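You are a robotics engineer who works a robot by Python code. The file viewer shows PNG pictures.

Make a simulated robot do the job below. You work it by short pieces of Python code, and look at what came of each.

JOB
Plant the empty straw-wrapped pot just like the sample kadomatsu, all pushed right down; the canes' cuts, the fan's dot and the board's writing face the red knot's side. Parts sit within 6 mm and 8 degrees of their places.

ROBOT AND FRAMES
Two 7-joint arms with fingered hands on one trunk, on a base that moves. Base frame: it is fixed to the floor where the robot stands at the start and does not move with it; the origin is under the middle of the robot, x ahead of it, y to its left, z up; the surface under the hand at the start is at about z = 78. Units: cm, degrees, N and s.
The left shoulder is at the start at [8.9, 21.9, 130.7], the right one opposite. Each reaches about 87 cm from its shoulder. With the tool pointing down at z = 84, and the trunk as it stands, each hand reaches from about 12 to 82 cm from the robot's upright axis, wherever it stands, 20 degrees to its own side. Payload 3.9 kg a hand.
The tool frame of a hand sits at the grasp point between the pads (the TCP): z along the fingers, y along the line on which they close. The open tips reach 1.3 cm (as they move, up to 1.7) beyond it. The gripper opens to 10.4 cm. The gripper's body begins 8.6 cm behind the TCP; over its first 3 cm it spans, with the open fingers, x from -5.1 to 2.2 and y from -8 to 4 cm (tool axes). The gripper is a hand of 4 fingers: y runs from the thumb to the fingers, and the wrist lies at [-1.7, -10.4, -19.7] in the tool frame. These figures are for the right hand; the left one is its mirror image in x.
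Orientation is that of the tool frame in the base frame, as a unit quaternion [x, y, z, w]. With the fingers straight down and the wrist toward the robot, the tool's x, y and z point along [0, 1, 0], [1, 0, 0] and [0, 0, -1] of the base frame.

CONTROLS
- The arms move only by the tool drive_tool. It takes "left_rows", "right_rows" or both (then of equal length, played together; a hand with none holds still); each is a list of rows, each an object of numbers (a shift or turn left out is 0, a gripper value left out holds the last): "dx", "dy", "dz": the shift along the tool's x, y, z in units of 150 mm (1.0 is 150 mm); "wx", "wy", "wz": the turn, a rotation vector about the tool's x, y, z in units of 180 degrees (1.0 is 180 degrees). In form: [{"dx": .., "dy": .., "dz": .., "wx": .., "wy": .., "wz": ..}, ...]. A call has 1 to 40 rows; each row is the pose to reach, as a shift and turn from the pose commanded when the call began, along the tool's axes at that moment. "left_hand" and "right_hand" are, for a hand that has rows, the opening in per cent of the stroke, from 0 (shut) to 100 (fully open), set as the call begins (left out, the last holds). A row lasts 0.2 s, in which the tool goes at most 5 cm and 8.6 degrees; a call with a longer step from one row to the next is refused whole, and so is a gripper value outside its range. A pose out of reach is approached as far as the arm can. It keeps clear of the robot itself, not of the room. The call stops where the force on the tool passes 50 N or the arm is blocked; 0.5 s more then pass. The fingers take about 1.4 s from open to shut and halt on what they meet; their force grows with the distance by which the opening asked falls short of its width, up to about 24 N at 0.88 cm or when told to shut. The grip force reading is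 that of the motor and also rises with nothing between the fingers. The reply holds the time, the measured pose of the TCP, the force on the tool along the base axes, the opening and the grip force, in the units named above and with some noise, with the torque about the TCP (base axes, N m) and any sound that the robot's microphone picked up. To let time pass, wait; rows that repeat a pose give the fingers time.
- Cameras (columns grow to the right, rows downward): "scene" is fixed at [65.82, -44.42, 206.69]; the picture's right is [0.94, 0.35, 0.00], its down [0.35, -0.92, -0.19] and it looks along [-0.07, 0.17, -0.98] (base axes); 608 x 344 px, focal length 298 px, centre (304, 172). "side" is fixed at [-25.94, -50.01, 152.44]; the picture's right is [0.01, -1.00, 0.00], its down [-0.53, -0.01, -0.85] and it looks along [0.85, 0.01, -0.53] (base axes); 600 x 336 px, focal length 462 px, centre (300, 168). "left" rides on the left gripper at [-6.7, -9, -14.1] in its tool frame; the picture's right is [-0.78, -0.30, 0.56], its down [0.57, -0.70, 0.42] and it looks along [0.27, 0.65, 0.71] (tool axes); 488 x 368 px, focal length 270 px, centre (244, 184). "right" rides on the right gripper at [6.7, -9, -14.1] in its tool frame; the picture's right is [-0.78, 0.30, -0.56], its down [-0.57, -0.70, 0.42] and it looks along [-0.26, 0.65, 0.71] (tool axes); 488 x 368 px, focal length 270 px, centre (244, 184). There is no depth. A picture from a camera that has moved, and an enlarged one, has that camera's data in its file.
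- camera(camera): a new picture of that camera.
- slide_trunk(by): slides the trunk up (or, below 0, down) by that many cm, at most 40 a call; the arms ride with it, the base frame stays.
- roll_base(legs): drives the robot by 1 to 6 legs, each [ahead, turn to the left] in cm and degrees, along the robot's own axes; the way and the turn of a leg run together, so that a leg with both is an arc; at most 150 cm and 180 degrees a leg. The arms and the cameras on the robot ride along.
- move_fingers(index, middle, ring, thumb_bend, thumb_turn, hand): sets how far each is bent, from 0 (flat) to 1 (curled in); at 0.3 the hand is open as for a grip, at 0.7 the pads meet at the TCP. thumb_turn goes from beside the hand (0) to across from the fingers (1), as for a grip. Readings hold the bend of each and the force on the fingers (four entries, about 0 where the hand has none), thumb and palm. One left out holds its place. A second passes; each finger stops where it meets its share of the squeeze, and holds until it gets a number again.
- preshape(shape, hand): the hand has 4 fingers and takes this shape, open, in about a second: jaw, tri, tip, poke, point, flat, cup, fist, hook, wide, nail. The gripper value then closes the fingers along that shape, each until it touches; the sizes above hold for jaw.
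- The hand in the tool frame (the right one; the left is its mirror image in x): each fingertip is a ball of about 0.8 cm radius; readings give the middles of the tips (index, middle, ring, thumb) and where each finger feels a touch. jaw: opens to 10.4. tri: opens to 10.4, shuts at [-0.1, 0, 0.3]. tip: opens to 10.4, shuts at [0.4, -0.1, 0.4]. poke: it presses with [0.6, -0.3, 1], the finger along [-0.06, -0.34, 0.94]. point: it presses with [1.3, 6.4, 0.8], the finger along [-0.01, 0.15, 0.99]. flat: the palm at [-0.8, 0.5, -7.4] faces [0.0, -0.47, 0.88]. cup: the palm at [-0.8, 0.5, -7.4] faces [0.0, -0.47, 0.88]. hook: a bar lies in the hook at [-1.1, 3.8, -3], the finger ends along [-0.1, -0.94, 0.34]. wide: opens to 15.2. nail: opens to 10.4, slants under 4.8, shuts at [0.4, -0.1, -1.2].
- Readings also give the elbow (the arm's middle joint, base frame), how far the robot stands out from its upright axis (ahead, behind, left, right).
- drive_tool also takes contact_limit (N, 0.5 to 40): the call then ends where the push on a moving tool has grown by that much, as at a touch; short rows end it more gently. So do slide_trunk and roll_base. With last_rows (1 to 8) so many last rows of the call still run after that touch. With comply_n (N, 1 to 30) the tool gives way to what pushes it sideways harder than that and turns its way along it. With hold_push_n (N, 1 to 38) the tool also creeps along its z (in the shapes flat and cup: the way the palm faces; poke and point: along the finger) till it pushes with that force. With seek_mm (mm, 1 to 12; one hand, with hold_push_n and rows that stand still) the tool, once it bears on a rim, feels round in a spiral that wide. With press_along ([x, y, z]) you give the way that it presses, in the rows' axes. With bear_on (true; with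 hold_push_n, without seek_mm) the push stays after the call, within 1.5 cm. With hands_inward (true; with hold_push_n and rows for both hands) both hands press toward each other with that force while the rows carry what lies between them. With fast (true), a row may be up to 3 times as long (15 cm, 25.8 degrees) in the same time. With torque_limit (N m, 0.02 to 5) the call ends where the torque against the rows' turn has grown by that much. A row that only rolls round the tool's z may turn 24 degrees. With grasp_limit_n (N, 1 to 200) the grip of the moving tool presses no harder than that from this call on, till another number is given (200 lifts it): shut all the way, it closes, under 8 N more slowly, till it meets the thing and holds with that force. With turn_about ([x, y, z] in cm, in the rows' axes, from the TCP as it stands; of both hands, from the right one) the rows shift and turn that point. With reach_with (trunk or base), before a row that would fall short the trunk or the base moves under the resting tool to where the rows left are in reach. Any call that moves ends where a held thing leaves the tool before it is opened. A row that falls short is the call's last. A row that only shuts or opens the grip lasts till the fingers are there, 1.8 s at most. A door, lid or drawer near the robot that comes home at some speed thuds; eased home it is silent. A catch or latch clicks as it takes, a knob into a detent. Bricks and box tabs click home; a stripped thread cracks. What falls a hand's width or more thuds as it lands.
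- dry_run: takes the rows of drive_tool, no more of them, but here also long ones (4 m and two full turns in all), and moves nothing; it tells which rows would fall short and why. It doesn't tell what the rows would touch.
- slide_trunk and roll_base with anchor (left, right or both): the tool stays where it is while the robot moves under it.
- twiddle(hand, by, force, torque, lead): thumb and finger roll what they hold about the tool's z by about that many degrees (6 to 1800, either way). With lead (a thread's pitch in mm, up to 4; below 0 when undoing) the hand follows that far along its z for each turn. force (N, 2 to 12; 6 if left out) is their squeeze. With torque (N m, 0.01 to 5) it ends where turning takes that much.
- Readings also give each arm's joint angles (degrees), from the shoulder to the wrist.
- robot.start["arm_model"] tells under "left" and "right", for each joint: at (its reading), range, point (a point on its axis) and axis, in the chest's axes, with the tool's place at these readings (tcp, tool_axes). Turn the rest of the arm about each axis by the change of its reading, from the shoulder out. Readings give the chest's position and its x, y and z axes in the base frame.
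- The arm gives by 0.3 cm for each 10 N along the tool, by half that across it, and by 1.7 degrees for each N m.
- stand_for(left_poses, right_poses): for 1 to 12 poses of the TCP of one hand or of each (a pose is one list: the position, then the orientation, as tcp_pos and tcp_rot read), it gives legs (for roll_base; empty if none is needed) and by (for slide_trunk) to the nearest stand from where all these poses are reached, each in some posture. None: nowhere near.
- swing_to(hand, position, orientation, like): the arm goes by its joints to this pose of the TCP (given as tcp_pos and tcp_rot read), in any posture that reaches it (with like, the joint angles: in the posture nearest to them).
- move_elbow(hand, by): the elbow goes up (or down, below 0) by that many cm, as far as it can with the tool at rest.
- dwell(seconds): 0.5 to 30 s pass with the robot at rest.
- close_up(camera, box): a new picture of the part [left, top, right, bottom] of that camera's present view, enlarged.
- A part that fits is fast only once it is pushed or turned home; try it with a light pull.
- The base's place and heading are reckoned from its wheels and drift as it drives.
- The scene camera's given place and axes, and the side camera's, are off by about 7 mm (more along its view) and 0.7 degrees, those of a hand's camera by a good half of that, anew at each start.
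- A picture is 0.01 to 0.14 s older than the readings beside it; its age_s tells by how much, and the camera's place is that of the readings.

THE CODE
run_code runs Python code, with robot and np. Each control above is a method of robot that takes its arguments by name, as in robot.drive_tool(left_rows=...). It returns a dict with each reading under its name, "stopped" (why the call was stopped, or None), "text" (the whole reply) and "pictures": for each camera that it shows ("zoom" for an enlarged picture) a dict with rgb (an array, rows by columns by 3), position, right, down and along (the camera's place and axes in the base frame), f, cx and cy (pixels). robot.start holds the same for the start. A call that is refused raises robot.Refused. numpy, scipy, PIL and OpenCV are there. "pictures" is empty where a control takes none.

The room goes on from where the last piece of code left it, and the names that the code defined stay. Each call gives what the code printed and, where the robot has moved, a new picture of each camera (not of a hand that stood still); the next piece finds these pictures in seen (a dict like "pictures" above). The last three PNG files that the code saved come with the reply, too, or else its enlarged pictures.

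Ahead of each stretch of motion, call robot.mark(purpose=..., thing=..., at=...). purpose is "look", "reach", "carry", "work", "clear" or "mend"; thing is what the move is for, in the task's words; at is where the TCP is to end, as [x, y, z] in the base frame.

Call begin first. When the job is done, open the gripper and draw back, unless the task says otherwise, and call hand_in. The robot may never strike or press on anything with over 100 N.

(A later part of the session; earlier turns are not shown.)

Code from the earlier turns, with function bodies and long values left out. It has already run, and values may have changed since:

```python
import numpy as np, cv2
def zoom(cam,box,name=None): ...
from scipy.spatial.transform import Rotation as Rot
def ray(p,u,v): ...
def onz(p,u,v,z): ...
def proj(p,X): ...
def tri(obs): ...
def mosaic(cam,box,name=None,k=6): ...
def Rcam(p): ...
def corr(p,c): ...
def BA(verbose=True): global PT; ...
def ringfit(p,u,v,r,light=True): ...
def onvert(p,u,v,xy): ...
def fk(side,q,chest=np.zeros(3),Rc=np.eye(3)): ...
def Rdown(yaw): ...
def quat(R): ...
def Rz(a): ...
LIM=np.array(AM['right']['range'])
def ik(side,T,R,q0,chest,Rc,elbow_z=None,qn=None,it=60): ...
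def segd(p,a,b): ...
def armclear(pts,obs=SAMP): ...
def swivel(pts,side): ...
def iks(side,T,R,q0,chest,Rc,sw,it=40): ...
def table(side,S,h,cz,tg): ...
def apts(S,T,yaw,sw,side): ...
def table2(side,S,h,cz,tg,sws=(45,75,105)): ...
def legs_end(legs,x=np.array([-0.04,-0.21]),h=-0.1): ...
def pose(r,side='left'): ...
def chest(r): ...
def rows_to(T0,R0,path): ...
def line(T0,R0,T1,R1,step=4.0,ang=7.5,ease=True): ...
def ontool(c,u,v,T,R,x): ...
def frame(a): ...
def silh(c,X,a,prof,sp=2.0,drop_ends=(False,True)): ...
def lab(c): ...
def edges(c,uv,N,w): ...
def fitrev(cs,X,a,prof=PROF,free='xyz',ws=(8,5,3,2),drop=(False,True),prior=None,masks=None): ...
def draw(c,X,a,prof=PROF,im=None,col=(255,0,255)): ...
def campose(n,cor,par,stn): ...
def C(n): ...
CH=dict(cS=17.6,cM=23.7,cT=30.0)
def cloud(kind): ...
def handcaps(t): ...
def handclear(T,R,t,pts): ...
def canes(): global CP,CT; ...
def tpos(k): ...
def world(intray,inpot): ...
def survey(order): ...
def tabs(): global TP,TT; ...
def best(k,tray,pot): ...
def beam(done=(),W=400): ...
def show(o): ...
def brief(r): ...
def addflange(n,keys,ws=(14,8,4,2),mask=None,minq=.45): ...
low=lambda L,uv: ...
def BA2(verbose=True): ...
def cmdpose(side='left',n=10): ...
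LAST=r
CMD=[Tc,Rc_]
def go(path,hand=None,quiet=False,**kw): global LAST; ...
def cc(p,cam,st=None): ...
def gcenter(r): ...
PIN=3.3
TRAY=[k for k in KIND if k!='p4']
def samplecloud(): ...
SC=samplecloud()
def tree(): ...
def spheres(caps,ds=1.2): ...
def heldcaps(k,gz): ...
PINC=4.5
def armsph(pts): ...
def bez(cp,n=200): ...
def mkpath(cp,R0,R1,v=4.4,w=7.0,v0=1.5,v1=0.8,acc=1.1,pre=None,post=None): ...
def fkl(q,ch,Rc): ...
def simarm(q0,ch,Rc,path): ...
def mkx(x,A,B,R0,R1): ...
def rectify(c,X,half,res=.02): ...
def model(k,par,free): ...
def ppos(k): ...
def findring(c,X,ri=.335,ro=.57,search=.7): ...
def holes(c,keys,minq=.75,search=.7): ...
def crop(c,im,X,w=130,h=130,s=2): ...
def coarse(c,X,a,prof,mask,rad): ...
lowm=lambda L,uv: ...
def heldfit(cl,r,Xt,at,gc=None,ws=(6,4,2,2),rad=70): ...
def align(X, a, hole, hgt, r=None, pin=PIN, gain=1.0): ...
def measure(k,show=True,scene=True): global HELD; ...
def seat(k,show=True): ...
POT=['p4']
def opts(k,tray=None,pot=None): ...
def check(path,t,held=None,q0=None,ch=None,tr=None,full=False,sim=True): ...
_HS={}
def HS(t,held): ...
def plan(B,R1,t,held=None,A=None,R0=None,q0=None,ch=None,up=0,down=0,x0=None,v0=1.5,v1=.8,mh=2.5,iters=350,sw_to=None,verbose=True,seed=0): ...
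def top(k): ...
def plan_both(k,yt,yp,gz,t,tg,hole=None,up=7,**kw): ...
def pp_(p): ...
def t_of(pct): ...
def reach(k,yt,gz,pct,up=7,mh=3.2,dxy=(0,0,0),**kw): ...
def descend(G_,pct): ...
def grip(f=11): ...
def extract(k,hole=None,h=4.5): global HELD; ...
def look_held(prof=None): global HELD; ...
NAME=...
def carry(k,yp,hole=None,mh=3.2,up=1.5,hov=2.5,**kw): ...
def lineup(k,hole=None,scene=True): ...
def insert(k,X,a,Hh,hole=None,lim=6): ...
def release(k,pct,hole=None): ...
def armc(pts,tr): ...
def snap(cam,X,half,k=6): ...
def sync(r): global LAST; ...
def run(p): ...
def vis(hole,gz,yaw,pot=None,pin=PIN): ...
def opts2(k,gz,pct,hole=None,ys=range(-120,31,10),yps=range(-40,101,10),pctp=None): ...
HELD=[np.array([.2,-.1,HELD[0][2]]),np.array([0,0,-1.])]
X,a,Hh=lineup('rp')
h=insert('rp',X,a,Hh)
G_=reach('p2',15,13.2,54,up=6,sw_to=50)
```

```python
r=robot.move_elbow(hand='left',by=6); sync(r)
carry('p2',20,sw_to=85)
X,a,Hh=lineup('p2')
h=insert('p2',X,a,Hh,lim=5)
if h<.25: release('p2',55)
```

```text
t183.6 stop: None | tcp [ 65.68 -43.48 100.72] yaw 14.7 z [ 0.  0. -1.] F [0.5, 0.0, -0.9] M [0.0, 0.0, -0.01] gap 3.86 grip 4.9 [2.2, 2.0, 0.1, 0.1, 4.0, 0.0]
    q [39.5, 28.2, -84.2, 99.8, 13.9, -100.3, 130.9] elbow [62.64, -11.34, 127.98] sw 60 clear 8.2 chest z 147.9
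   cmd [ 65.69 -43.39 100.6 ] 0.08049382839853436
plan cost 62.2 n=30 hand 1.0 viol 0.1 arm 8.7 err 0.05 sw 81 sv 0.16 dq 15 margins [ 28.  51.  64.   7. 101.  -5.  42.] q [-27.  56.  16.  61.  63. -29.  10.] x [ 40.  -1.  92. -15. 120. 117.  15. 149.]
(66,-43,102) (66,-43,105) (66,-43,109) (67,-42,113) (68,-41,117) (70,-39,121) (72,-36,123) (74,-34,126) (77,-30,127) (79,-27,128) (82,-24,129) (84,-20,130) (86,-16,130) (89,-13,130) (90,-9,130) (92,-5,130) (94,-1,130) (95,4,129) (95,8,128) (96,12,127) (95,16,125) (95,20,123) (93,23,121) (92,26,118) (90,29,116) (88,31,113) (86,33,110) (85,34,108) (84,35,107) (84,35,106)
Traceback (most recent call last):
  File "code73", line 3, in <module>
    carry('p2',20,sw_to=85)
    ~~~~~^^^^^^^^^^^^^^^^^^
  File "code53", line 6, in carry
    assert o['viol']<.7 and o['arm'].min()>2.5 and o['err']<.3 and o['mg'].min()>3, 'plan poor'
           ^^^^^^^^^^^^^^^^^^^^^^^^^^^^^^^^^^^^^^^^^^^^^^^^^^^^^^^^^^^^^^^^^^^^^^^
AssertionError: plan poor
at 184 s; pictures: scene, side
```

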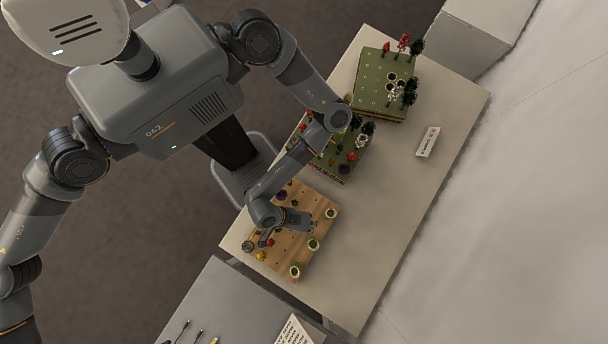

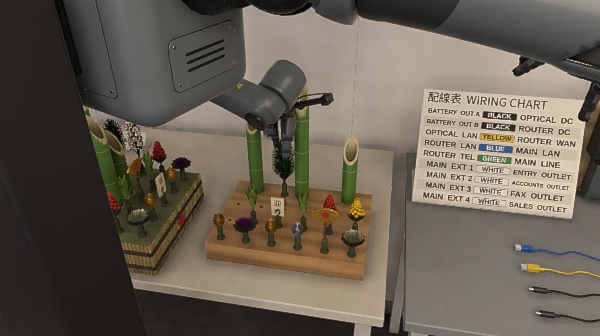

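```python
def mkpath(cp,R0,R1,v=4.4,w=7.0,v0=1.5,v1=0.8,acc=1.1,pre=None,post=None,bump=0):
    Q=bez(cp,120)
    Lq=np.r_[0,np.cumsum(np.linalg.norm(np.diff(Q,axis=0),axis=1))]; Lq/=Lq[-1]; bp=bump*(Lq**1.2*(1-Lq)**2.6)/0.0935
    if pre is not None: Q=np.vstack([np.linspace(pre,Q[0],20)[:-1],Q]); bp=np.r_[np.zeros(19),bp]
    hs=np.r_[0,np.cumsum(np.linalg.norm(np.diff(Q[:,:2],axis=0),axis=1))]
    if hs[-1]<3: hs=np.r_[0,np.cumsum(np.linalg.norm(np.diff(Q,axis=0),axis=1))]
    hs/=hs[-1]; f=hs*.6+.4*hs*hs*(3-2*hs)
    wv=Rot.from_matrix(R0.T@R1).as_rotvec(); an=np.linalg.norm(np.degrees(wv)[None]*np.diff(f)[:,None]-np.outer(np.diff(bp),[0,0,1]),axis=1)
    L=np.r_[0,np.cumsum(np.maximum(np.linalg.norm(np.diff(Q,axis=0),axis=1),an*v/w))]
    sp_=np.minimum(v,np.minimum(np.sqrt(v0**2+2*acc*L),np.sqrt(v1**2+2*acc*.7*(L[-1]-L))))
    tt=np.r_[0,np.cumsum(np.diff(L)/(.5*(sp_[1:]+sp_[:-1])))]; n=int(np.ceil(tt[-1])); ts=np.arange(1,n+1)/n*tt[-1]
    Ts=np.stack([np.interp(ts,tt,Q[:,i]) for i in range(3)],1)
    Rs=Rot.from_rotvec(np.outer(np.radians(np.interp(ts,tt,bp)),[0,0,1])).as_matrix()@R0@Rot.from_rotvec(np.outer(np.interp(ts,tt,f),wv)).as_matrix()
    return list(zip(Ts,Rs))
def plan(B,R1,t,held=None,A=None,R0=None,q0=None,ch=None,up=0,down=0,x0=None,v0=1.5,v1=.8,mh=2.5,iters=500,sw_to=None,verbose=True,seed=0):
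    A=CMD[0] if A is None else A; R0=CMD[1] if R0 is None else R0
    tr=tree(); A2=A+[0,0,up]; B2=B+[0,0,down]
    def mk(x): return mkpath([A2,A2+[0,0,2+abs(x[0])],x[2:5],x[5:8],B2+[0,0,3+abs(x[1])],B2],R0,R1,pre=A if up else None,v0=v0,v1=v1,bump=x[8])
    tail=[(B2+(B-B2)*s,R1) for s in(.33,.66,1)] if down else []
    base=check([(A2,R0),(B2,R1)],t,held,tr=tr,sim=False)
    def cost(x,det=False):
        p=mk(x); n=len(p); o=check(p+tail,t,held,q0,ch,tr); Tt=np.array([a for a,b in p])
        dA=np.linalg.norm((Tt-A)[:,:2],axis=1); dB=np.linalg.norm((Tt-B)[:,:2],axis=1)
        need=np.minimum(mh,np.minimum(min(base[0],1)-.4+dA*.6,min(base[1],1)-.4+dB*.6)); need[(dA<.02)&(Tt[:,2]<=A2[2]+.01)]=-9
        hv=np.maximum(0,need-o['hand'][:n]); mid_=check([((a[0]+b[0])/2,a[1]) for a,b in zip(p[:-1],p[1:])],t,held,tr=tr,sim=False)
        hv2=np.maximum(0,(need[1:]+need[:-1])/2-mid_)
        Ln=np.linalg.norm(np.diff(np.vstack([A,Tt]),axis=0),axis=1).sum()
        c=Ln/4.4+.3*n+3*(hv**2).sum()+3*(hv2**2).sum()+4*hv.max()+.5*(np.maximum(0,5-o['arm'])**2).sum()+.1*(np.maximum(0,[12,12,12,9,20,10,15]-o['mg'])**2).sum()+5*o['err']+abs(x[8])*.06
        c+=.05*(np.maximum(0,o['dq']-11)**2).sum()+(np.maximum(0,.16-o['sv'])*30)**2+(np.maximum(0,88.5+(held[1]+PINC if held else 3)-Tt[:,2])*(np.minimum(dA,dB)>2)).sum()+np.maximum(0,Tt[:,0]-96).sum()+np.maximum(0,-68-Tt[:,1]).sum()+max(0,n-39)*5
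        if sw_to is not None: c+=((o['sw']-sw_to)/10)**2
        return (c,p,o,hv) if det else c
    starts=[] if x0 is None else [np.r_[x0,0][:9].astype(float)]
    for xx,zz in [(100,128),(90,135),(110,122),(95,115),(85,122),(100,108)]:
      for f in(.15,.3):
        for bp in(0,-20):
          m1=A2+(B2-A2)*f;m2=A2+(B2-A2)*(1-f); starts.append(np.r_[18,15,xx,m1[1],zz,xx,m2[1],zz,bp])
    for zz in(105,115,125):
      for h in (3,15):
        starts.append(np.r_[h,15,A[0]+3,-5,zz,105,-10,125,0] if A[1]<B[1] else np.r_[15,h,105,-10,125,B[0]+3,-5,zz,0])
    rng=np.random.default_rng(seed)
    def climb(x,its):
        c=cost(x); sg=5
        for it in range(its):
            xn=x+rng.normal(size=9)*sg*(rng.random(9)<.5); cn=cost(xn)
            if cn<c: x,c=xn,cn; sg=min(8,sg*1.3)
            else: sg=max(1.0,sg*.96)
        return c,x
    st_=sorted(starts,key=cost)[:3]; x=min([climb(s,iters//5) for s in st_],key=lambda v:v[0])[1]; x=climb(x,iters//2)[1]
    c,p,o,hv=cost(x,True); o['cost']=c; o['viol']=hv.max(); o['x']=x
    if verbose: print('plan cost %.1f n=%d hand %.1f viol %.1f arm %.1f err %.2f sw %.0f sv %.2f dq %.0f'%(c,len(p),o['hand'].min(),hv.max(),o['arm'].min(),o['err'],o['sw'],o['sv'],o['dq'].max()),'margins',o['mg'].round(),'q',o['q'].round(),'x',x.round())
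    return p,o
R1=Rdown(20); p,o=plan(ppos('p2')-R1@HELD[0],R1,2.9,('p2',13.2),up=1,down=5.8,mh=3.2,sw_to=80); pp_(p); print(o['hand'].round(1))
```

```text
plan cost 44.2 n=33 hand 1.0 viol 0.0 arm 8.7 err 0.04 sw 79 sv 0.17 dq 14 margins [30. 50. 64.  7. 98.  5. 42.] q [-27.  55.  17.  61.  63. -30.   9.] x [ 46.   2.  92. -37. 156. 118.  19. 124. -26.]
(66,-43,103) (66,-43,106) (66,-43,110) (66,-43,114) (67,-43,118) (68,-42,122) (70,-41,126) (71,-40,130) (74,-39,133) (76,-36,136) (79,-34,138) (81,-30,139) (84,-27,139) (86,-23,139) (89,-20,139) (90,-16,138) (92,-12,136) (93,-8,135) (94,-4,133) (95,-1,131) (96,3,130) (96,7,127) (96,11,125) (96,14,123) (95,18,121) (94,21,118) (92,25,116) (91,28,114) (89,30,111) (87,32,109) (85,34,108) (84,35,107) (84,35,106)
[1.6 1.5 2.1 2.8 3.  3.6 4.4 6.  7.7 7.7 7.7 7.7 7.7 7.7 7.7 7.7 7.7 7.7 7.7 7.7 7.7 7.7 7.7 7.7 7.  5.8 4.4 3.4 4.  4.5 2.6 1.4 1.  1.  1.  1. ]
at 184 s; pictures: none, as the robot has not moved
```

```python
best_=(o['cost'],p,o)
def tryplans(B,R1,t,held,x0s,**kw):
    out=[]
    for i,x0 in enumerate(x0s):
        p,o=plan1(B,R1,t,held,x0=x0,seed=i,**kw); out.append((o['cost'],i,p,o)); pp_(p)
    return min(out)[2:]
import inspect,types
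_src_plan=plan
def plan1(*a,**k):
    # same planner, but climbing only from the given start
    global sorted
    import builtins
    sorted=lambda L,key=None: [L[0]]*3 if key is not None else builtins.sorted(L)
    try: return _src_plan(*a,**k)
    finally: del sorted
p2_,o2_=tryplans(ppos('p2')-R1@HELD[0],R1,2.9,('p2',13.2),[[1,15,62,-5,108,112,-25,130,-10],[4,20,64,-15,112,105,-15,135,-20]],up=1,down=5.8,mh=3.0,sw_to=80)
```

```text
plan cost 65.6 n=26 hand 1.0 viol 0.3 arm 8.5 err 0.16 sw 129 sv 0.14 dq 21 margins [ 24.  43.  64.   8. 117.   5.  42.] q [-25.  79. -36.  54.  22.   7.  97.] x [-15.  -0.  55. -10. 103. 138.   1. 120.   1.]
(66,-43,103) (66,-42,105) (66,-40,108) (67,-36,110) (68,-32,110) (70,-28,111) (73,-25,111) (75,-21,111) (78,-18,111) (80,-15,111) (83,-11,111) (86,-8,112) (88,-5,112) (90,-1,112) (93,3,112) (94,6,112) (96,10,112) (96,15,111) (96,19,111) (94,23,110) (92,26,109) (90,29,109) (88,32,108) (86,33,107) (84,34,106) (84,35,106)
plan cost 59.6 n=26 hand 1.0 viol 0.3 arm 8.7 err 0.02 sw 128 sv 0.14 dq 16 margins [ 24.  47.  64.   7. 135.   8.  42.] q [-26.  79. -36.  53.  20.   8.  99.] x [-17.   0.  50. -24. 110. 138.   8. 101. -16.]
(66,-43,103) (65,-43,106) (65,-41,109) (66,-37,111) (68,-33,111) (70,-30,111) (72,-26,111) (75,-23,111) (77,-19,110) (80,-16,110) (82,-13,109) (85,-9,109) (87,-6,108) (89,-2,108) (91,2,107) (93,6,107) (95,10,107) (95,14,106) (95,18,106) (94,22,106) (93,26,106) (90,29,106) (88,32,106) (86,33,106) (84,34,106) (84,35,106)
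at 184 s; pictures: none, as the robot has not moved
```

```python
run(best_[1])
X,a,Hh=lineup('p2')
h=insert('p2',X,a,Hh,lim=5)
if h<.25: release('p2',55)
```

```text
t190.5 stop: None | tcp [ 83.47  34.66 105.41] yaw 20.1 z [ 0. -0. -1.] F [-0.9, -0.1, 0.1] M [-0.01, -0.01, -0.03] gap 3.75 grip 4.9 [1.3, 2.2, 0.0, 0.0, 3.5, 0.0]
    q [-34.4, 55.9, 26.3, 71.6, 59.7, -36.8, 13.6] elbow [43.15, 17.28, 135.45] sw 78 clear 21.4 chest z 147.9
     ["left joints allow a turn about the tool's z of: [40.0, -110.0]"]
  tool [ 0.21 -0.18 13.24] tilt [ 1.1 -0.3] q 0.85 tip-hole [-0.31 -0.11  2.34] hole-model [0.02 0.03 0.  ] 0.97 gc [0.1  0.02 0.39]
t191.3 stop: None | tcp [ 83.6   34.94 104.29] yaw 20.2 z [ 0.01 -0.01 -1.  ] F [-0.5, 0.1, -0.6] M [0.04, -0.02, -0.03] gap 3.75 grip 5.2 [1.3, 2.2, 0.1, 0.1, 3.5, 0.0]
    q [-32.6, 55.2, 25.3, 69.0, 60.7, -34.8, 11.5] elbow [43.44, 16.89, 134.64] sw 77 clear 20.8 chest z 147.9
     ["left joints allow a turn about the tool's z of: [40.0, -110.0]"]
  tool [ 0.24 -0.19 13.24] tilt [0.3 0. ] q 0.83 tip-hole [-0.    0.13  1.22] hole-model [0.04 0.04 0.  ] 0.96 gc [0.1  0.02 0.39]
  scene-left [-0.02 -0.09  0.  ] [0.8705882352941177]
    cmd [83.65 34.87 99.72] 0.1
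t194.3 stop: stopped in row 11 (left hand): the force on the tool changed by as much as was asked; the commanded pose now lies on the row's line, as far along as the tool got | tcp [83.7  34.89 99.95] yaw 20.1 z [ 0.01 -0.01 -1.  ] F [-0.4, -1.5, 2.8] M [-0.03, 0.03, -0.03] gap 3.63 grip 5.1 [1.8, 2.2, 0.1, 0.1, 4.8, 0.1]
    q [-25.8, 53.3, 20.7, 60.4, 61.6, -31.0, 6.4] elbow [45.31, 15.33, 132.54] sw 74 clear 18.2 chest z 147.9
     ["left joints allow a turn about the tool's z of: [0.0, -90.0]", "stopped in row 11 (left hand): the force on the tool changed by as much as was asked; the commanded pose now lies on the row's line, as far along as the tool got"]
  flange height by arm 0.18
t195.8 stop: None | tcp [83.58 34.87 99.78] yaw 20.1 z [ 0.01 -0.01 -1.  ] F [0.2, -0.1, 0.9] M [0.0, -0.02, 0.03] gap 5.65 grip 0.0 [0.0, 0.1, 0.1, 0.1, 0.0, 0.0]
    q [-25.8, 53.2, 20.7, 60.3, 61.7, -30.8, 6.2] elbow [45.14, 15.47, 132.38] sw 74 clear 18.1 chest z 147.9
     ["left joints allow a turn about the tool's z of: [0.0, -90.0]"]
  seat p2 height -0.01 q 0.98 xy-fit [ 0.01 -0.01]
at 196 s; pictures: scene, left, side, crop.png, seat.png
```

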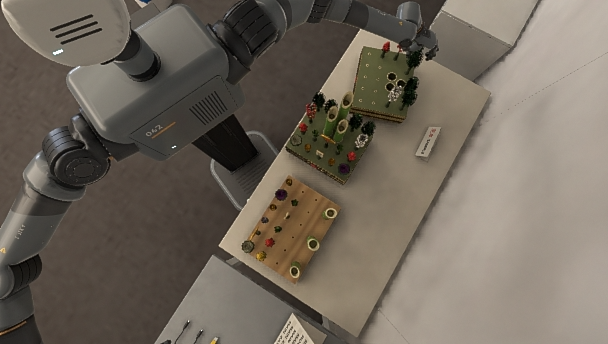

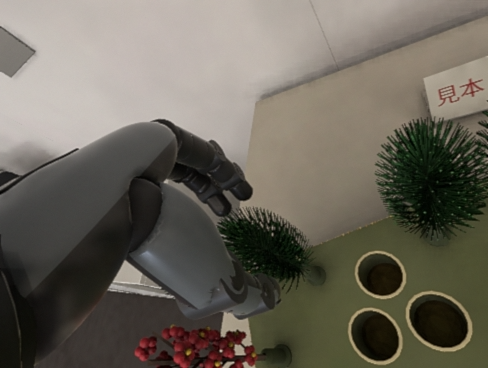

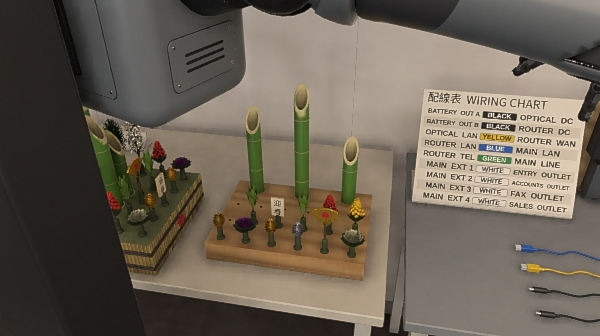

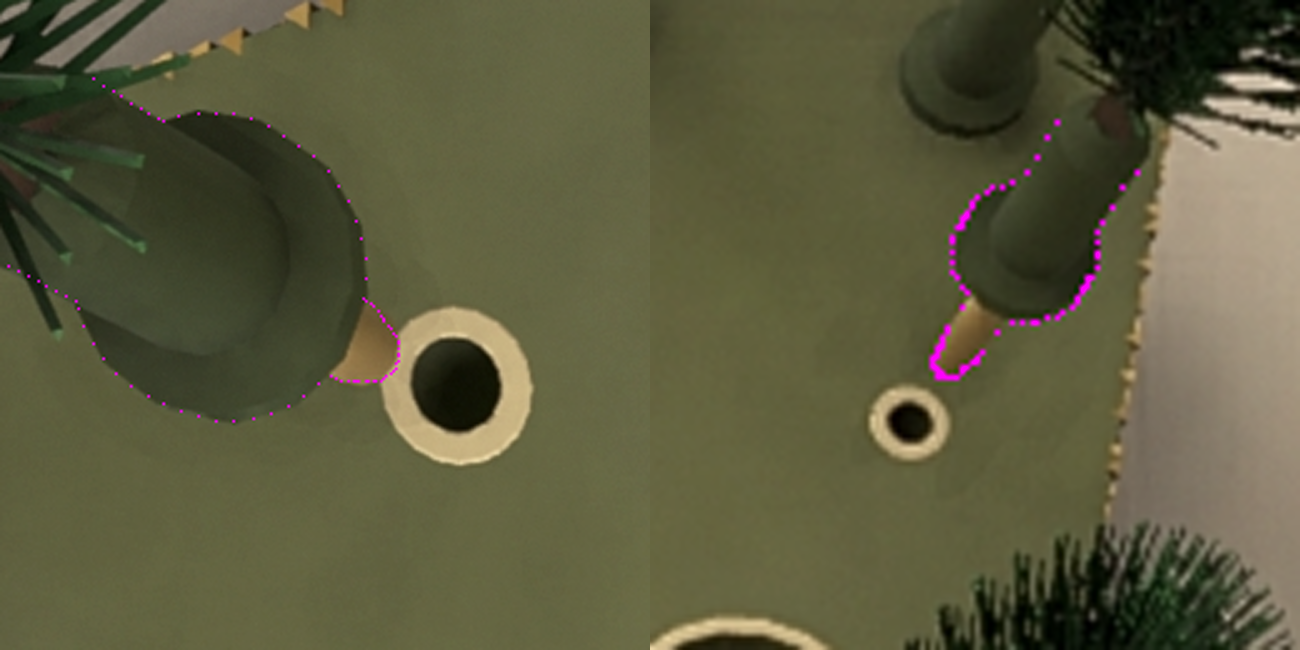

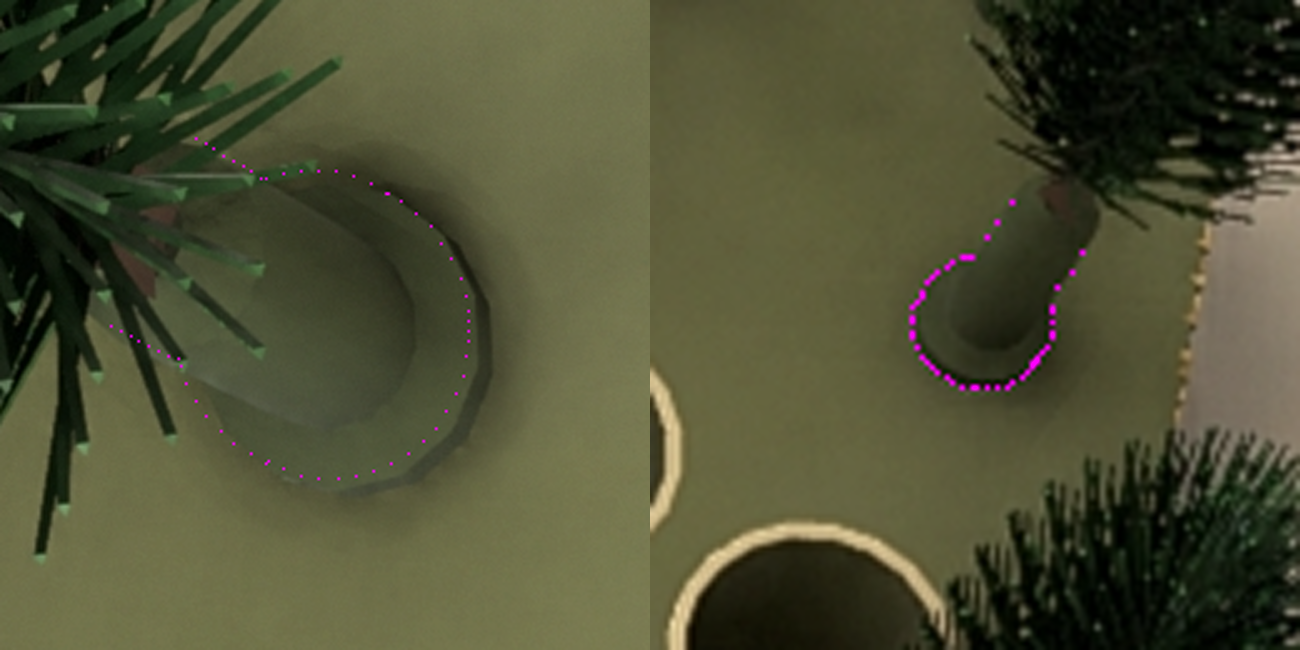

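```python
for k,gz,pct in [('b2',7.5,44),('l2',8.5,44),('l1',8.5,44),('g2',5.3,40),('pc',5.0,60)]: opts2(k,gz,pct,yps=range(-100,101,10))
```

```text
b2 tray -120:-0.3 -110:-0.3 -100:-0.0 -90:0.1 -80:0.2 -70:0.4 -60:0.8 -50:1.2 -40:1.4 -30:1.1 -20:0.9 -10:0.8 0:0.8 10:0.5 20:0.1 30:-0.1
b2 pot  -100:0.0/v4.4 -90:-0.1/v4.5 -80:-0.2/v4.5 -70:-0.4/v4.5 -60:-0.7/v4.5 -50:-0.9/v4.6 -40:-0.8/v4.6 -30:-0.8/v4.6 -20:-0.9/v4.6 -10:-0.8/v4.6 0:-0.7/v4.6 10:-0.8/v4.5 20:-0.6/v4.5 30:-0.8/v4.5 40:-0.7/v4.5 50:-0.4/v4.3 60:0.0/v4.1 70:0.5/v3.9 80:1.0/v3.6 90:1.4/v3.2 100:1.7/v2.7
l2 tray -120:0.0 -110:-0.0 -100:0.3 -90:0.6 -80:0.5 -70:0.7 -60:1.0 -50:1.5 -40:1.9 -30:2.5 -20:2.3 -10:2.2 0:2.3 10:2.3 20:1.9 30:1.4
l2 pot  -100:1.3/v6.8 -90:0.9/v6.8 -80:0.9/v6.8 -70:1.2/v7.0 -60:0.7/v6.8 -50:0.3/v6.8 -40:0.4/v6.8 -30:0.8/v6.8 -20:1.4/v6.7 -10:1.5/v6.7 0:1.5/v6.6 10:1.9/v6.4 20:2.3/v6.2 30:2.8/v6.0 40:3.3/v5.6 50:3.8/v5.0 60:4.2/v4.2 70:4.2/v3.2 80:3.6/v2.2 90:2.9/v1.1 100:2.2/v0.3
l1 tray -120:0.2 -110:0.2 -100:0.5 -90:0.4 -80:0.4 -70:0.5 -60:0.9 -50:1.4 -40:2.0 -30:2.4 -20:2.2 -10:2.1 0:2.2 10:2.3 20:2.6 30:2.4
l1 pot  -100:0.6/v1.1 -90:0.4/v1.6 -80:0.3/v1.9 -70:0.4/v2.3 -60:0.6/v2.7 -50:1.0/v3.1 -40:1.5/v3.5 -30:2.0/v3.6 -20:1.6/v3.7 -10:1.2/v3.7 0:0.9/v3.8 10:0.9/v3.8 20:1.0/v3.9 30:0.6/v4.0 40:0.4/v4.3 50:0.5/v4.3 60:0.5/v4.3 70:0.0/v4.3 80:-0.4/v4.3 90:-0.4/v4.2 100:0.0/v4.0
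g2 tray -120:0.0 -110:0.0 -100:-0.2 -90:0.0 -80:0.1 -70:0.4 -60:0.8 -50:1.2 -40:0.9 -30:0.7 -20:0.7 -10:0.8 0:1.1 10:1.3 20:0.8 30:0.3
g2 pot  -100:6.0/v9.0 -90:5.6/v9.0 -80:5.5/v9.0 -70:5.4/v9.0 -60:5.5/v9.0 -50:5.5/v9.0 -40:5.2/v9.0 -30:5.1/v9.0 -20:5.2/v9.0 -10:5.5/v9.0 0:6.0/v9.0 10:6.2/v9.0 20:6.3/v9.0 30:6.5/v9.0 40:6.9/v9.0 50:7.3/v9.0 60:7.7/v9.0 70:7.8/v8.7 80:7.4/v7.6 90:6.1/v6.4 100:4.6/v5.1
pc tray -120:-0.7 -110:-0.8 -100:-0.5 -90:-0.2 -80:-0.2 -70:-0.1 -60:-0.3 -50:-0.2 -40:-0.3 -30:-0.7 -20:-0.8 -10:-0.8 0:-0.1 10:-0.2 20:0.0 30:0.4
pc pot  -100:3.7/v9.0 -90:4.0/v9.0 -80:4.4/v9.0 -70:4.6/v9.0 -60:4.3/v9.0 -50:4.1/v9.0 -40:4.1/v9.0 -30:4.3/v9.0 -20:3.7/v9.0 -10:3.3/v9.0 0:3.2/v9.0 10:3.4/v9.0 20:3.8/v9.0 30:4.4/v9.0 40:4.5/v9.0 50:4.8/v9.0 60:5.2/v9.0 70:5.7/v9.0 80:6.1/v9.0 90:6.5/v8.3 100:6.4/v7.2
at 196 s; pictures: none, as the robot has not moved
```

```python
opts2('b2',7.6,44,yps=list(range(-110,-59,10))+list(range(40,91,5)),pctp=33)
ch,Rc=chest(LAST); tr=tree()
for yp in (-100,-80,55,60,65,70,75,80,90):
    out=''
    for sw in (50,65,80,100):
        q,e,pts=iks('left',ppos('b2')+[0,0,7.6],Rdown(yp),[-30,50,20,90,40,-40,20] if yp>0 else [-30,50,20,60,120,-60,-100],ch,Rc,sw); mg=np.minimum(q-LIM[:,0],LIM[:,1]-q)
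        out+=' %s%4.1f/%3d(j%d)'%('F' if e>.3 else ' ',armc(pts,tr),mg.min(),mg.argmin()+1)
    print(yp,out,'hand vs all %.1f'%check([(ppos('b2')+[0,0,7.6],Rdown(yp))],2.5,sim=False)[0])
```

```text
b2 tray -120:-0.3 -110:-0.3 -100:-0.0 -90:0.1 -80:0.2 -70:0.4 -60:0.8 -50:1.3 -40:1.4 -30:1.1 -20:0.9 -10:0.8 0:0.8 10:0.6 20:0.1 30:-0.1
b2 pot  -110:0.2/v4.2 -100:0.0/v4.4 -90:-0.1/v4.5 -80:-0.2/v4.5 -70:-0.3/v4.5 -60:-0.7/v4.5 40:-0.5/v4.5 45:-0.5/v4.4 50:-0.3/v4.3 55:-0.2/v4.2 60:0.0/v4.1 65:0.3/v4.0 70:0.5/v3.9 75:0.7/v3.7 80:1.0/v3.6 85:1.2/v3.4 90:1.4/v3.2
-100    8.9/ 21(j6)   8.9/ 26(j6)   8.9/ 31(j6)   8.9/ 37(j6) hand vs all 0.0
-80   10.4/ 29(j6)  10.4/ 35(j6)  10.4/ 41(j6)  10.4/ 43(j1) hand vs all -0.2
55    1.4/ 34(j1)   1.7/ 30(j1)   2.0/ 28(j1)   2.0/ 28(j1) hand vs all -0.2
60    0.8/ 35(j1)   1.2/ 31(j1)   1.5/ 29(j1)   1.7/ 30(j1) hand vs all 0.0
65    0.3/ 36(j1)   0.8/ 33(j1)   1.2/ 31(j1)   1.5/ 32(j1) hand vs all 0.3
70   -0.1/ 37(j1)   0.6/ 34(j1)   1.0/ 32(j1)   1.3/ 34(j1) hand vs all 0.5
75   -0.5/ 38(j1)   0.3/ 35(j1)   0.8/ 34(j1)   1.3/ 36(j1) hand vs all 0.7
80   -0.6/ 38(j6)   0.1/ 37(j1)   0.7/ 36(j1)   1.4/ 33(j7) hand vs all 1.0
90   -1.0/ 31(j6)  -0.0/ 32(j6)   0.8/ 34(j6)   1.7/ 26(j7) hand vs all 1.4
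at 196 s; pictures: none, as the robot has not moved
```

```python
def Rl(yaw,lx=0,ly=0): return Rdown(yaw)@Rot.from_euler('xy',[lx,ly],degrees=True).as_matrix()
def leanopts(k,gz,pct,pctp,leans,yts,yps,hole=None):
    hole=hole or k
    wt=world([j for j in TRAY if j!=k],[]); wp_=np.vstack([world([],POT),SC]); wp_=wp_[np.linalg.norm(wp_[:,:2]-ppos(hole)[:2],axis=1)<25]
    for lx,ly in leans:
        print('lean',lx,ly,'z',Rl(0,lx,ly)[:,2])
        print('   tray',' '.join('%d:%.1f'%(y,min(handclear(tpos(k)+[0,0,gz+h],Rl(y,lx,ly),t_of(pct),wt) for h in(0,2,5))) for y in yts))
        out=[]
        for y in yps:
            hc=min(handclear(ppos(hole)+[0,0,gz+h],Rl(y,lx,ly),t_of(pctp),wp_) for h in(0,2,5))
            if hc<.3: out.append('%d:%.1f'%(y,hc)); continue
            q,e,pts=iks('left',ppos(hole)+[0,0,gz],Rl(y,lx,ly),[-30,50,20,90,40,-40,20] if y>-20 else [-30,50,20,60,120,-60,-100],ch,Rc,75)
            out.append('%d:%.1f/a%.1f'%(y,hc,armc(pts,tr)))
        print('   pot ',' '.join(out))
leanopts('b2',7.6,44,36,[(0,15),(0,-15),(12,0),(-12,0),(-12,-12),(-12,12)],range(-80,21,10),list(range(-110,91,15)))
```

```text
lean 0 15 z [ 0.    0.26 -0.97]
   tray -80:0.1 -70:0.2 -60:0.4 -50:0.8 -40:0.7 -30:0.6 -20:0.6 -10:0.8 0:1.1 10:1.6 20:1.3
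   pot  -110:1.2/a10.2 -95:0.9/a11.2 -80:0.8/a12.1 -65:0.5/a12.8 -50:-0.0 -35:-0.5 -20:-0.5 -5:-0.9 10:-0.9 25:-0.9 40:-0.9 55:-1.1 70:-1.4 85:-1.1
lean 0 -15 z [ 0.   -0.26 -0.97]
   tray -80:0.1 -70:0.4 -60:0.7 -50:1.1 -40:1.0 -30:0.5 -20:0.1 -10:-0.0 0:-0.1 10:-0.4 20:-0.9
   pot  -110:-0.4 -95:-1.0 -80:-1.6 -65:-1.5 -50:-1.4 -35:-1.2 -20:-0.8 -5:-0.7 10:-0.6 25:-0.3 40:-0.0 55:0.6/a4.5 70:1.3/a1.6 85:0.1
lean 12 0 z [-0.21  0.   -0.98]
   tray -80:-0.1 -70:0.1 -60:0.6 -50:1.1 -40:1.6 -30:1.7 -20:1.3 -10:1.0 0:0.8 10:0.5 20:-0.1
   pot  -110:1.1/a9.1 -95:0.4/a9.4 -80:-0.1 -65:-0.4 -50:-1.2 -35:-1.0 -20:-1.1 -5:-1.5 10:-1.2 25:-1.5 40:-1.1 55:-0.5 70:0.6/a4.5 85:1.5/a4.2
lean -12 0 z [ 0.21  0.   -0.98]
   tray -80:-0.1 -70:0.5 -60:1.0 -50:1.0 -40:0.4 -30:0.0 -20:-0.3 -10:-0.4 0:-0.3 10:-0.0 20:0.4
   pot  -110:-0.5 -95:-0.3 -80:-0.3 -65:-0.6 -50:-0.8 -35:-0.6 -20:-0.6 -5:-0.8 10:-0.4 25:-0.1 40:-0.0 55:-1.3 70:-1.6 85:1.1/a-2.4
lean -12 -12 z [ 0.21 -0.2  -0.96]
   tray -80:-0.7 -70:-0.2 -60:0.4 -50:0.8 -40:0.4 -30:0.1 -20:-0.1 -10:-0.4 0:-0.5 10:-0.4 20:-0.3
   pot  -110:-1.0 -95:-1.4 -80:-0.9 -65:-1.4 -50:-0.8 -35:-0.7 -20:-0.8 -5:-0.8 10:-0.1 25:-0.0 40:0.2 55:0.7/a0.8 70:-2.2 85:-2.1
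lean -12 12 z [ 0.21  0.2  -0.96]
   tray -80:0.2 -70:0.5 -60:0.7 -50:0.3 -40:-0.1 -30:-0.4 -20:-0.5 -10:-0.4 0:-0.1 10:0.3 20:0.9
   pot  -110:0.5/a6.8 -95:0.4/a6.9 -80:0.6/a8.4 -65:0.4/a10.9 -50:-0.0 -35:-0.1 -20:-0.1 -5:-0.5 10:-0.7 25:-1.1 40:-1.2 55:-1.7 70:-0.5 85:-0.5
at 196 s; pictures: none, as the robot has not moved
```

```python
leanopts('b2',7.5,44,36,[(0,-8),(5,-8),(5,-4),(8,0),(8,-6)],range(-60,-9,10),list(range(60,91,5)))
```

```text
lean 0 -8 z [ 0.   -0.14 -0.99]
   tray -60:0.8 -50:1.2 -40:1.3 -30:0.8 -20:0.5 -10:0.4
   pot  60:0.6/a2.3 65:0.9/a1.7 70:1.2/a1.2 75:1.2/a0.7 80:1.1/a0.3 85:1.2/a0.2 90:1.5/a-0.0
lean 5 -8 z [-0.09 -0.14 -0.99]
   tray -60:0.7 -50:1.2 -40:1.5 -30:1.0 -20:0.6 -10:0.4
   pot  60:0.5/a4.0 65:0.8/a3.4 70:1.1/a2.8 75:1.5/a2.3 80:1.7/a1.9 85:1.9/a1.7 90:2.2/a1.4
lean 5 -4 z [-0.09 -0.07 -0.99]
   tray -60:0.7 -50:1.2 -40:1.6 -30:1.2 -20:0.8 -10:0.7
   pot  60:0.3 65:0.6/a2.9 70:0.9/a2.6 75:1.2/a2.3 80:1.5/a2.0 85:1.8/a1.8 90:2.1/a1.7
lean 8 0 z [-0.14  0.   -0.99]
   tray -60:0.6 -50:1.1 -40:1.6 -30:1.5 -20:1.2 -10:1.0
   pot  60:-0.2 65:0.2 70:0.5/a3.3 75:0.8/a3.0 80:1.1/a2.9 85:1.3/a2.9 90:1.6/a2.8
lean 8 -6 z [-0.14 -0.1  -0.98]
   tray -60:0.7 -50:1.1 -40:1.6 -30:1.2 -20:0.8 -10:0.6
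   pot  60:0.4/a4.6 65:0.7/a4.1 70:1.1/a3.6 75:1.4/a3.3 80:1.7/a3.0 85:1.9/a2.7 90:2.2/a2.4
at 196 s; pictures: none, as the robot has not moved
```

```python
LEAN=(0,0)
def Rh(yaw): return Rl(yaw,*LEAN)
def HS(t,held):
    key=(t,held,LEAN)
    if key not in _HS:
        M=Rot.from_euler('xy',LEAN,degrees=True).as_matrix().T
        _HS[key]=spheres(handcaps(t)+([(M@a,M@b,r) for a,b,r in heldcaps(*held)] if held else []))
    return _HS[key]
def okplan(o): return o['viol']<.7 and o['arm'].min()>2.5 and o['err']<.3 and o['mg'].min()>3
def reach(k,yt,gz,pct,up=7,mh=3.2,dxy=(0,0,0),yp=None,pctp=None,swp=80,**kw):
    global NEXT
    G_=tpos(k)+[0,0,gz]+np.array(dxy); tnow=LAST['left_finger_gap']/2+.8
    p,o=plan(G_,Rh(yt),round(max(t_of(pct),tnow),1),up=up,down=top(k)-gz+2.9,mh=mh,**kw); pp_(p)
    assert okplan(o),'plan poor'
    if yp is not None:   # look ahead: the carry must work from the posture this reach ends in
        TRAY.remove(k); pin=PINC if k in CH else PIN
        try: p2,o2=plan(ppos(k)+[0,0,gz],Rh(yp),round(t_of(pctp or pct-15),1),(k,gz),A=G_,R0=Rh(yt),q0=o['q'],up=pin+2,down=pin+2.5,mh=mh,sw_to=swp); pp_(p2)
        finally: TRAY.append(k)
        NEXT=o2['x']; assert okplan(o2),'carry poor'
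    robot.mark(purpose='reach',thing=NAME[k]+' in the tray',at=G_.tolist())
    run(p); return G_
def carry(k,yp,mh=3.2,up=0.8,hov=2.5,**kw):
    gz=round(float(HELD[0][2]),1); pin=PINC if k in CH else PIN
    R1=Rh(yp); B=ppos(k)-R1@HELD[0]
    p,o=plan(B,R1,round(LAST['left_finger_gap']/2+.95,1),(k,gz),up=up,down=pin+hov,mh=mh,v0=1.2,x0=NEXT,**kw); pp_(p)
    assert okplan(o),'plan poor'
    run(p)
def grip(f=11):
    r=go([(CMD[0],CMD[1])]*5,hand=0,grasp_limit_n=f)
    if r['left_finger forces'][4]<2.5:
        r=robot.dwell(seconds=.5); globals()['LAST']=r; brief(r)
    print('  tips',r['left_fingertips'],'touch',r.get('left_touch'),gcenter(r))
LEAN=(6,-8)
G_=reach('b2',-42,7.4,45,up=6,sw_to=45,yp=68,pctp=33,swp=85)
descend(G_,45); grip(9); extract('b2')
```

```text
plan cost 36.5 n=28 hand 0.8 viol 0.0 arm 5.7 err 0.01 sw 29 sv 0.40 dq 9 margins [ 22.  34.  79.   7. 103.  43. 102.] q [ 18.  11. -68.  75.  -5. -50.  70.] x [  9.   5. 100. -34. 133.  62. -14. 103.   1.]
(84,35,102) (84,35,105) (84,33,109) (85,30,111) (85,26,113) (86,22,114) (86,17,116) (86,13,117) (86,9,117) (85,5,118) (84,0,118) (83,-4,118) (82,-8,117) (80,-12,116) (79,-16,116) (76,-20,114) (74,-23,113) (72,-27,112) (70,-30,110) (67,-33,108) (65,-37,107) (63,-40,105) (61,-44,103) (59,-47,102) (58,-50,100) (58,-53,99) (57,-54,97) (57,-54,96)
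plan cost 40.2 n=33 hand 1.0 viol 0.0 arm 3.5 err 0.00 sw 79 sv 0.42 dq 9 margins [ 17.  35.  79.   7. 114.  41.  58.] q [-38.  44.  -0.  95.   7. -56. 114.] x [ 20.  18.  76. -29. 124.  94.  -8. 111. -48.]
(57,-54,92) (57,-54,95) (57,-54,98) (58,-54,101) (59,-53,104) (60,-51,107) (62,-48,110) (64,-45,112) (66,-42,114) (68,-38,115) (70,-35,116) (72,-32,116) (73,-29,117) (75,-26,117) (76,-24,117) (77,-22,117) (78,-19,117) (78,-17,117) (79,-15,117) (79,-12,116) (80,-10,116) (80,-7,116) (80,-5,115) (80,-2,115) (80,1,114) (80,4,114) (79,7,113) (78,11,111) (77,14,108) (76,15,105) (75,16,103) (75,16,101) (75,16,100)
t201.7 stop: None | tcp [ 57.42 -54.18  96.28] yaw -42.8 z [-0.17 -0.03 -0.98] F [0.1, -0.6, -0.9] M [0.02, 0.01, 0.0] gap 5.65 grip 0.0 [0.0, 0.0, 0.0, 0.0, 0.0, 0.0]
    q [17.1, 13.3, -64.5, 88.3, -2.9, -60.5, 64.3] elbow [51.33, -10.76, 120.81] sw 27 clear 7.9 chest z 147.9
     ["left joints allow a turn about the tool's z of: [60.0, -40.0]"]
t204.6 stop: None | tcp [ 57.31 -54.17  90.27] yaw -42.8 z [-0.17 -0.03 -0.98] F [-0.4, -0.2, 0.4] M [-0.01, -0.04, -0.02] gap 4.66 grip 0.1 [0.0, 0.0, 0.0, 0.1, 0.0, 0.0]
    q [17.2, 10.3, -66.7, 75.3, -5.9, -50.4, 68.2] elbow [50.24, -12.24, 120.7] sw 26 clear 8.8 chest z 147.9
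     ["left joints allow a turn about the tool's z of: [50.0, -30.0]"]
t206.5 stop: None | tcp [ 57.35 -54.15  90.29] yaw -42.8 z [-0.17 -0.03 -0.98] F [0.2, -0.1, -0.2] M [-0.06, 0.0, 0.04] gap 2.75 grip 6.4 [2.5, 3.5, 0.1, 0.0, 5.8, 0.0]
    q [17.2, 10.4, -66.7, 75.4, -5.9, -50.4, 68.2] elbow [50.47, -12.2, 120.7] sw 27 clear 8.8 chest z 147.9
     ["left joints allow a turn about the tool's z of: [50.0, -30.0]"]
  tips [[-0.84, 2.15, 0.35], [1.1, 2.12, 0.35], [3.04, -0.7, -6.14], [-0.02, -2.27, 0.3]] touch [[-0.5, 1.69, 0.64], [0.73, 1.65, 0.67], None, [-0.03, -1.68, 0.37]] (array([0.1 , 0.04, 0.33]), np.float64(2.3108677741520536))
  held0 [1.02 0.79 7.33]
t208.7 stop: None | tcp [ 57.3  -54.17  94.77] yaw -42.8 z [-0.17 -0.03 -0.98] F [-0.2, 0.0, -0.4] M [0.01, 0.0, 0.02] gap 2.77 grip 6.7 [2.5, 3.1, 0.0, 0.0, 5.7, 0.0]
    q [16.7, 12.9, -64.9, 85.5, -3.9, -58.0, 65.1] elbow [51.08, -10.89, 120.82] sw 26 clear 8.0 chest z 147.9
     ["left joints allow a turn about the tool's z of: [60.0, -40.0]"]
  left-cam tool [0.92 0.4  7.5 ] [-0.12 -0.08 -0.99] 0.79 | fixed [1.11 0.44 7.7 ] [-0.19 -0.07 -0.98] [0.23 0.27] gc [0.1  0.04 0.33]
at 209 s; pictures: scene, left, side, held.png
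```

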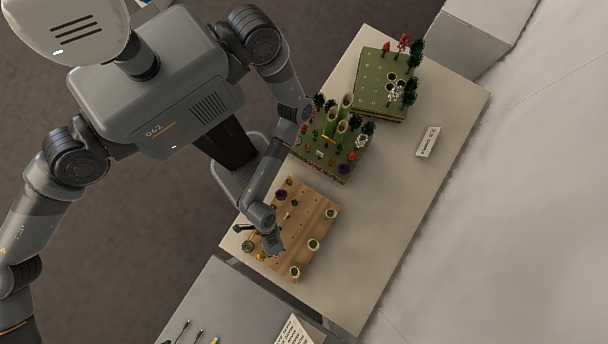

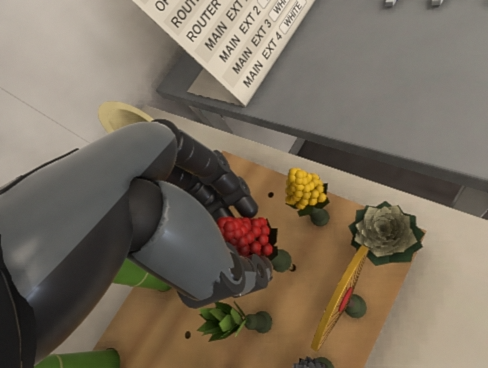

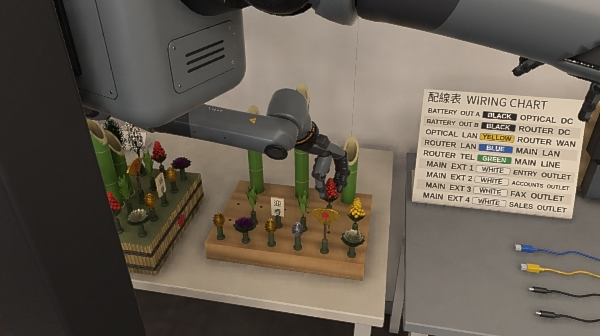

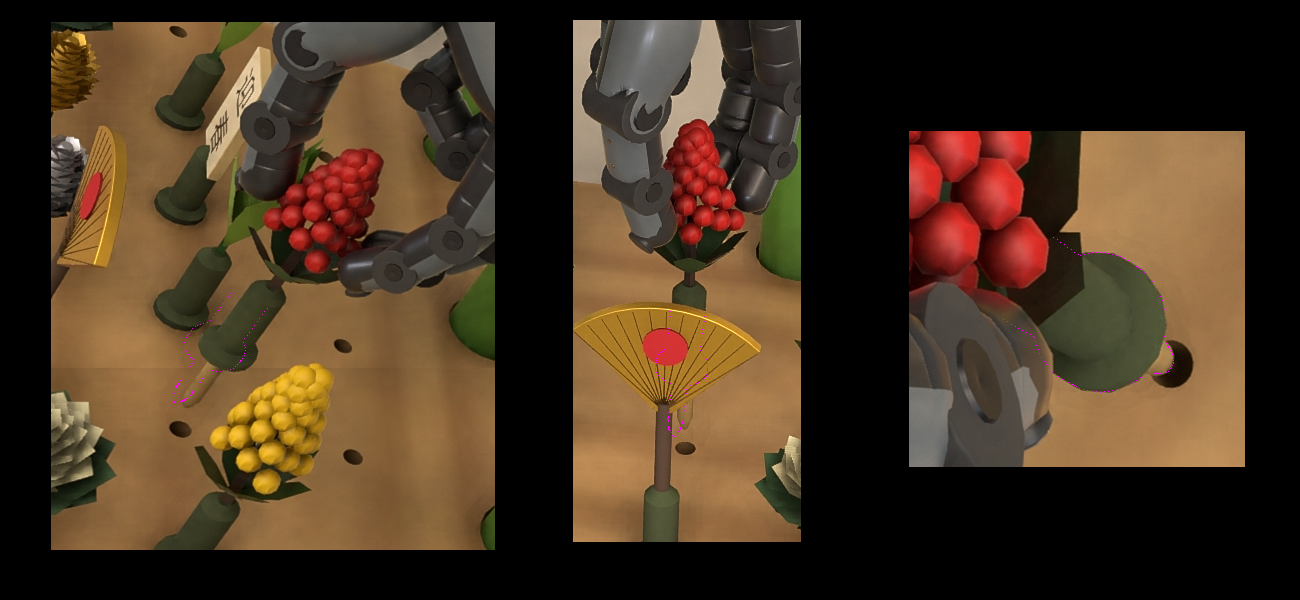

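```python
carry('b2',68,sw_to=88)
X,a,Hh=lineup('b2')
```

```text
plan cost 38.9 n=34 hand 1.2 viol 0.0 arm 3.8 err 0.00 sw 77 sv 0.42 dq 10 margins [ 16.  37.  82.   8. 106.  41.  60.] q [-38.  43.   1.  95.   7. -56. 112.] x [ 20.  20.  75. -28. 125.  94. -11. 109. -57.]
(57,-54,96) (57,-54,98) (58,-54,100) (58,-53,102) (59,-52,104) (60,-50,107) (62,-48,110) (64,-44,112) (66,-41,114) (69,-38,115) (71,-34,116) (72,-31,116) (73,-29,117) (75,-26,117) (76,-24,117) (77,-22,117) (77,-20,117) (78,-18,117) (79,-15,117) (79,-13,116) (80,-11,116) (80,-9,116) (80,-6,116) (80,-4,115) (80,-1,115) (80,1,114) (80,4,114) (79,8,113) (78,11,111) (76,14,109) (75,16,106) (75,16,103) (75,17,101) (75,17,100)
t216.0 stop: None | tcp [74.77 16.58 99.93] yaw 67.2 z [ 0.09 -0.15 -0.98] F [0.1, 0.7, 0.7] M [-0.05, 0.03, 0.0] gap 2.68 grip 6.4 [2.4, 4.1, 0.0, 0.1, 5.3, 0.0]
    q [-44.4, 45.8, 7.6, 106.3, 12.2, -62.3, 109.9] elbow [35.63, 16.39, 133.53] sw 78 clear 5.1 chest z 147.9
     ["left joints allow a turn about the tool's z of: [360.0, -100.0]"]
  tool [1.35 0.35 7.5 ] tilt [2.9 1.8] q 0.74 tip-hole [-0.61 -0.04  2.5 ] hole-model [-0.12  0.03  0.  ] 0.98 gc [0.21 0.01 0.37]
t216.9 stop: None | tcp [75.04 16.45 98.61] yaw 66.8 z [ 0.14 -0.12 -0.98] F [0.7, 0.6, -0.6] M [0.02, 0.02, 0.01] gap 2.68 grip 6.5 [2.4, 4.1, 0.0, 0.1, 5.3, 0.0]
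    q [-43.1, 43.1, 5.2, 104.0, 5.0, -60.0, 113.1] elbow [35.41, 15.2, 132.13] sw 77 clear 3.3 chest z 147.9
     ["left joints allow a turn about the tool's z of: [360.0, -110.0]"]
  tool [1.19 0.18 7.5 ] tilt [-0.4  0.5] q 0.80 tip-hole [ 0.09 -0.03  1.19] hole-model [ 0.1  -0.01  0.  ] 0.92 gc [0.21 0.01 0.37]
  scene-left [-0.09  0.02 -0.  ] [0.9397590361445783]
at 217 s; pictures: scene, left, side, crop.png
```

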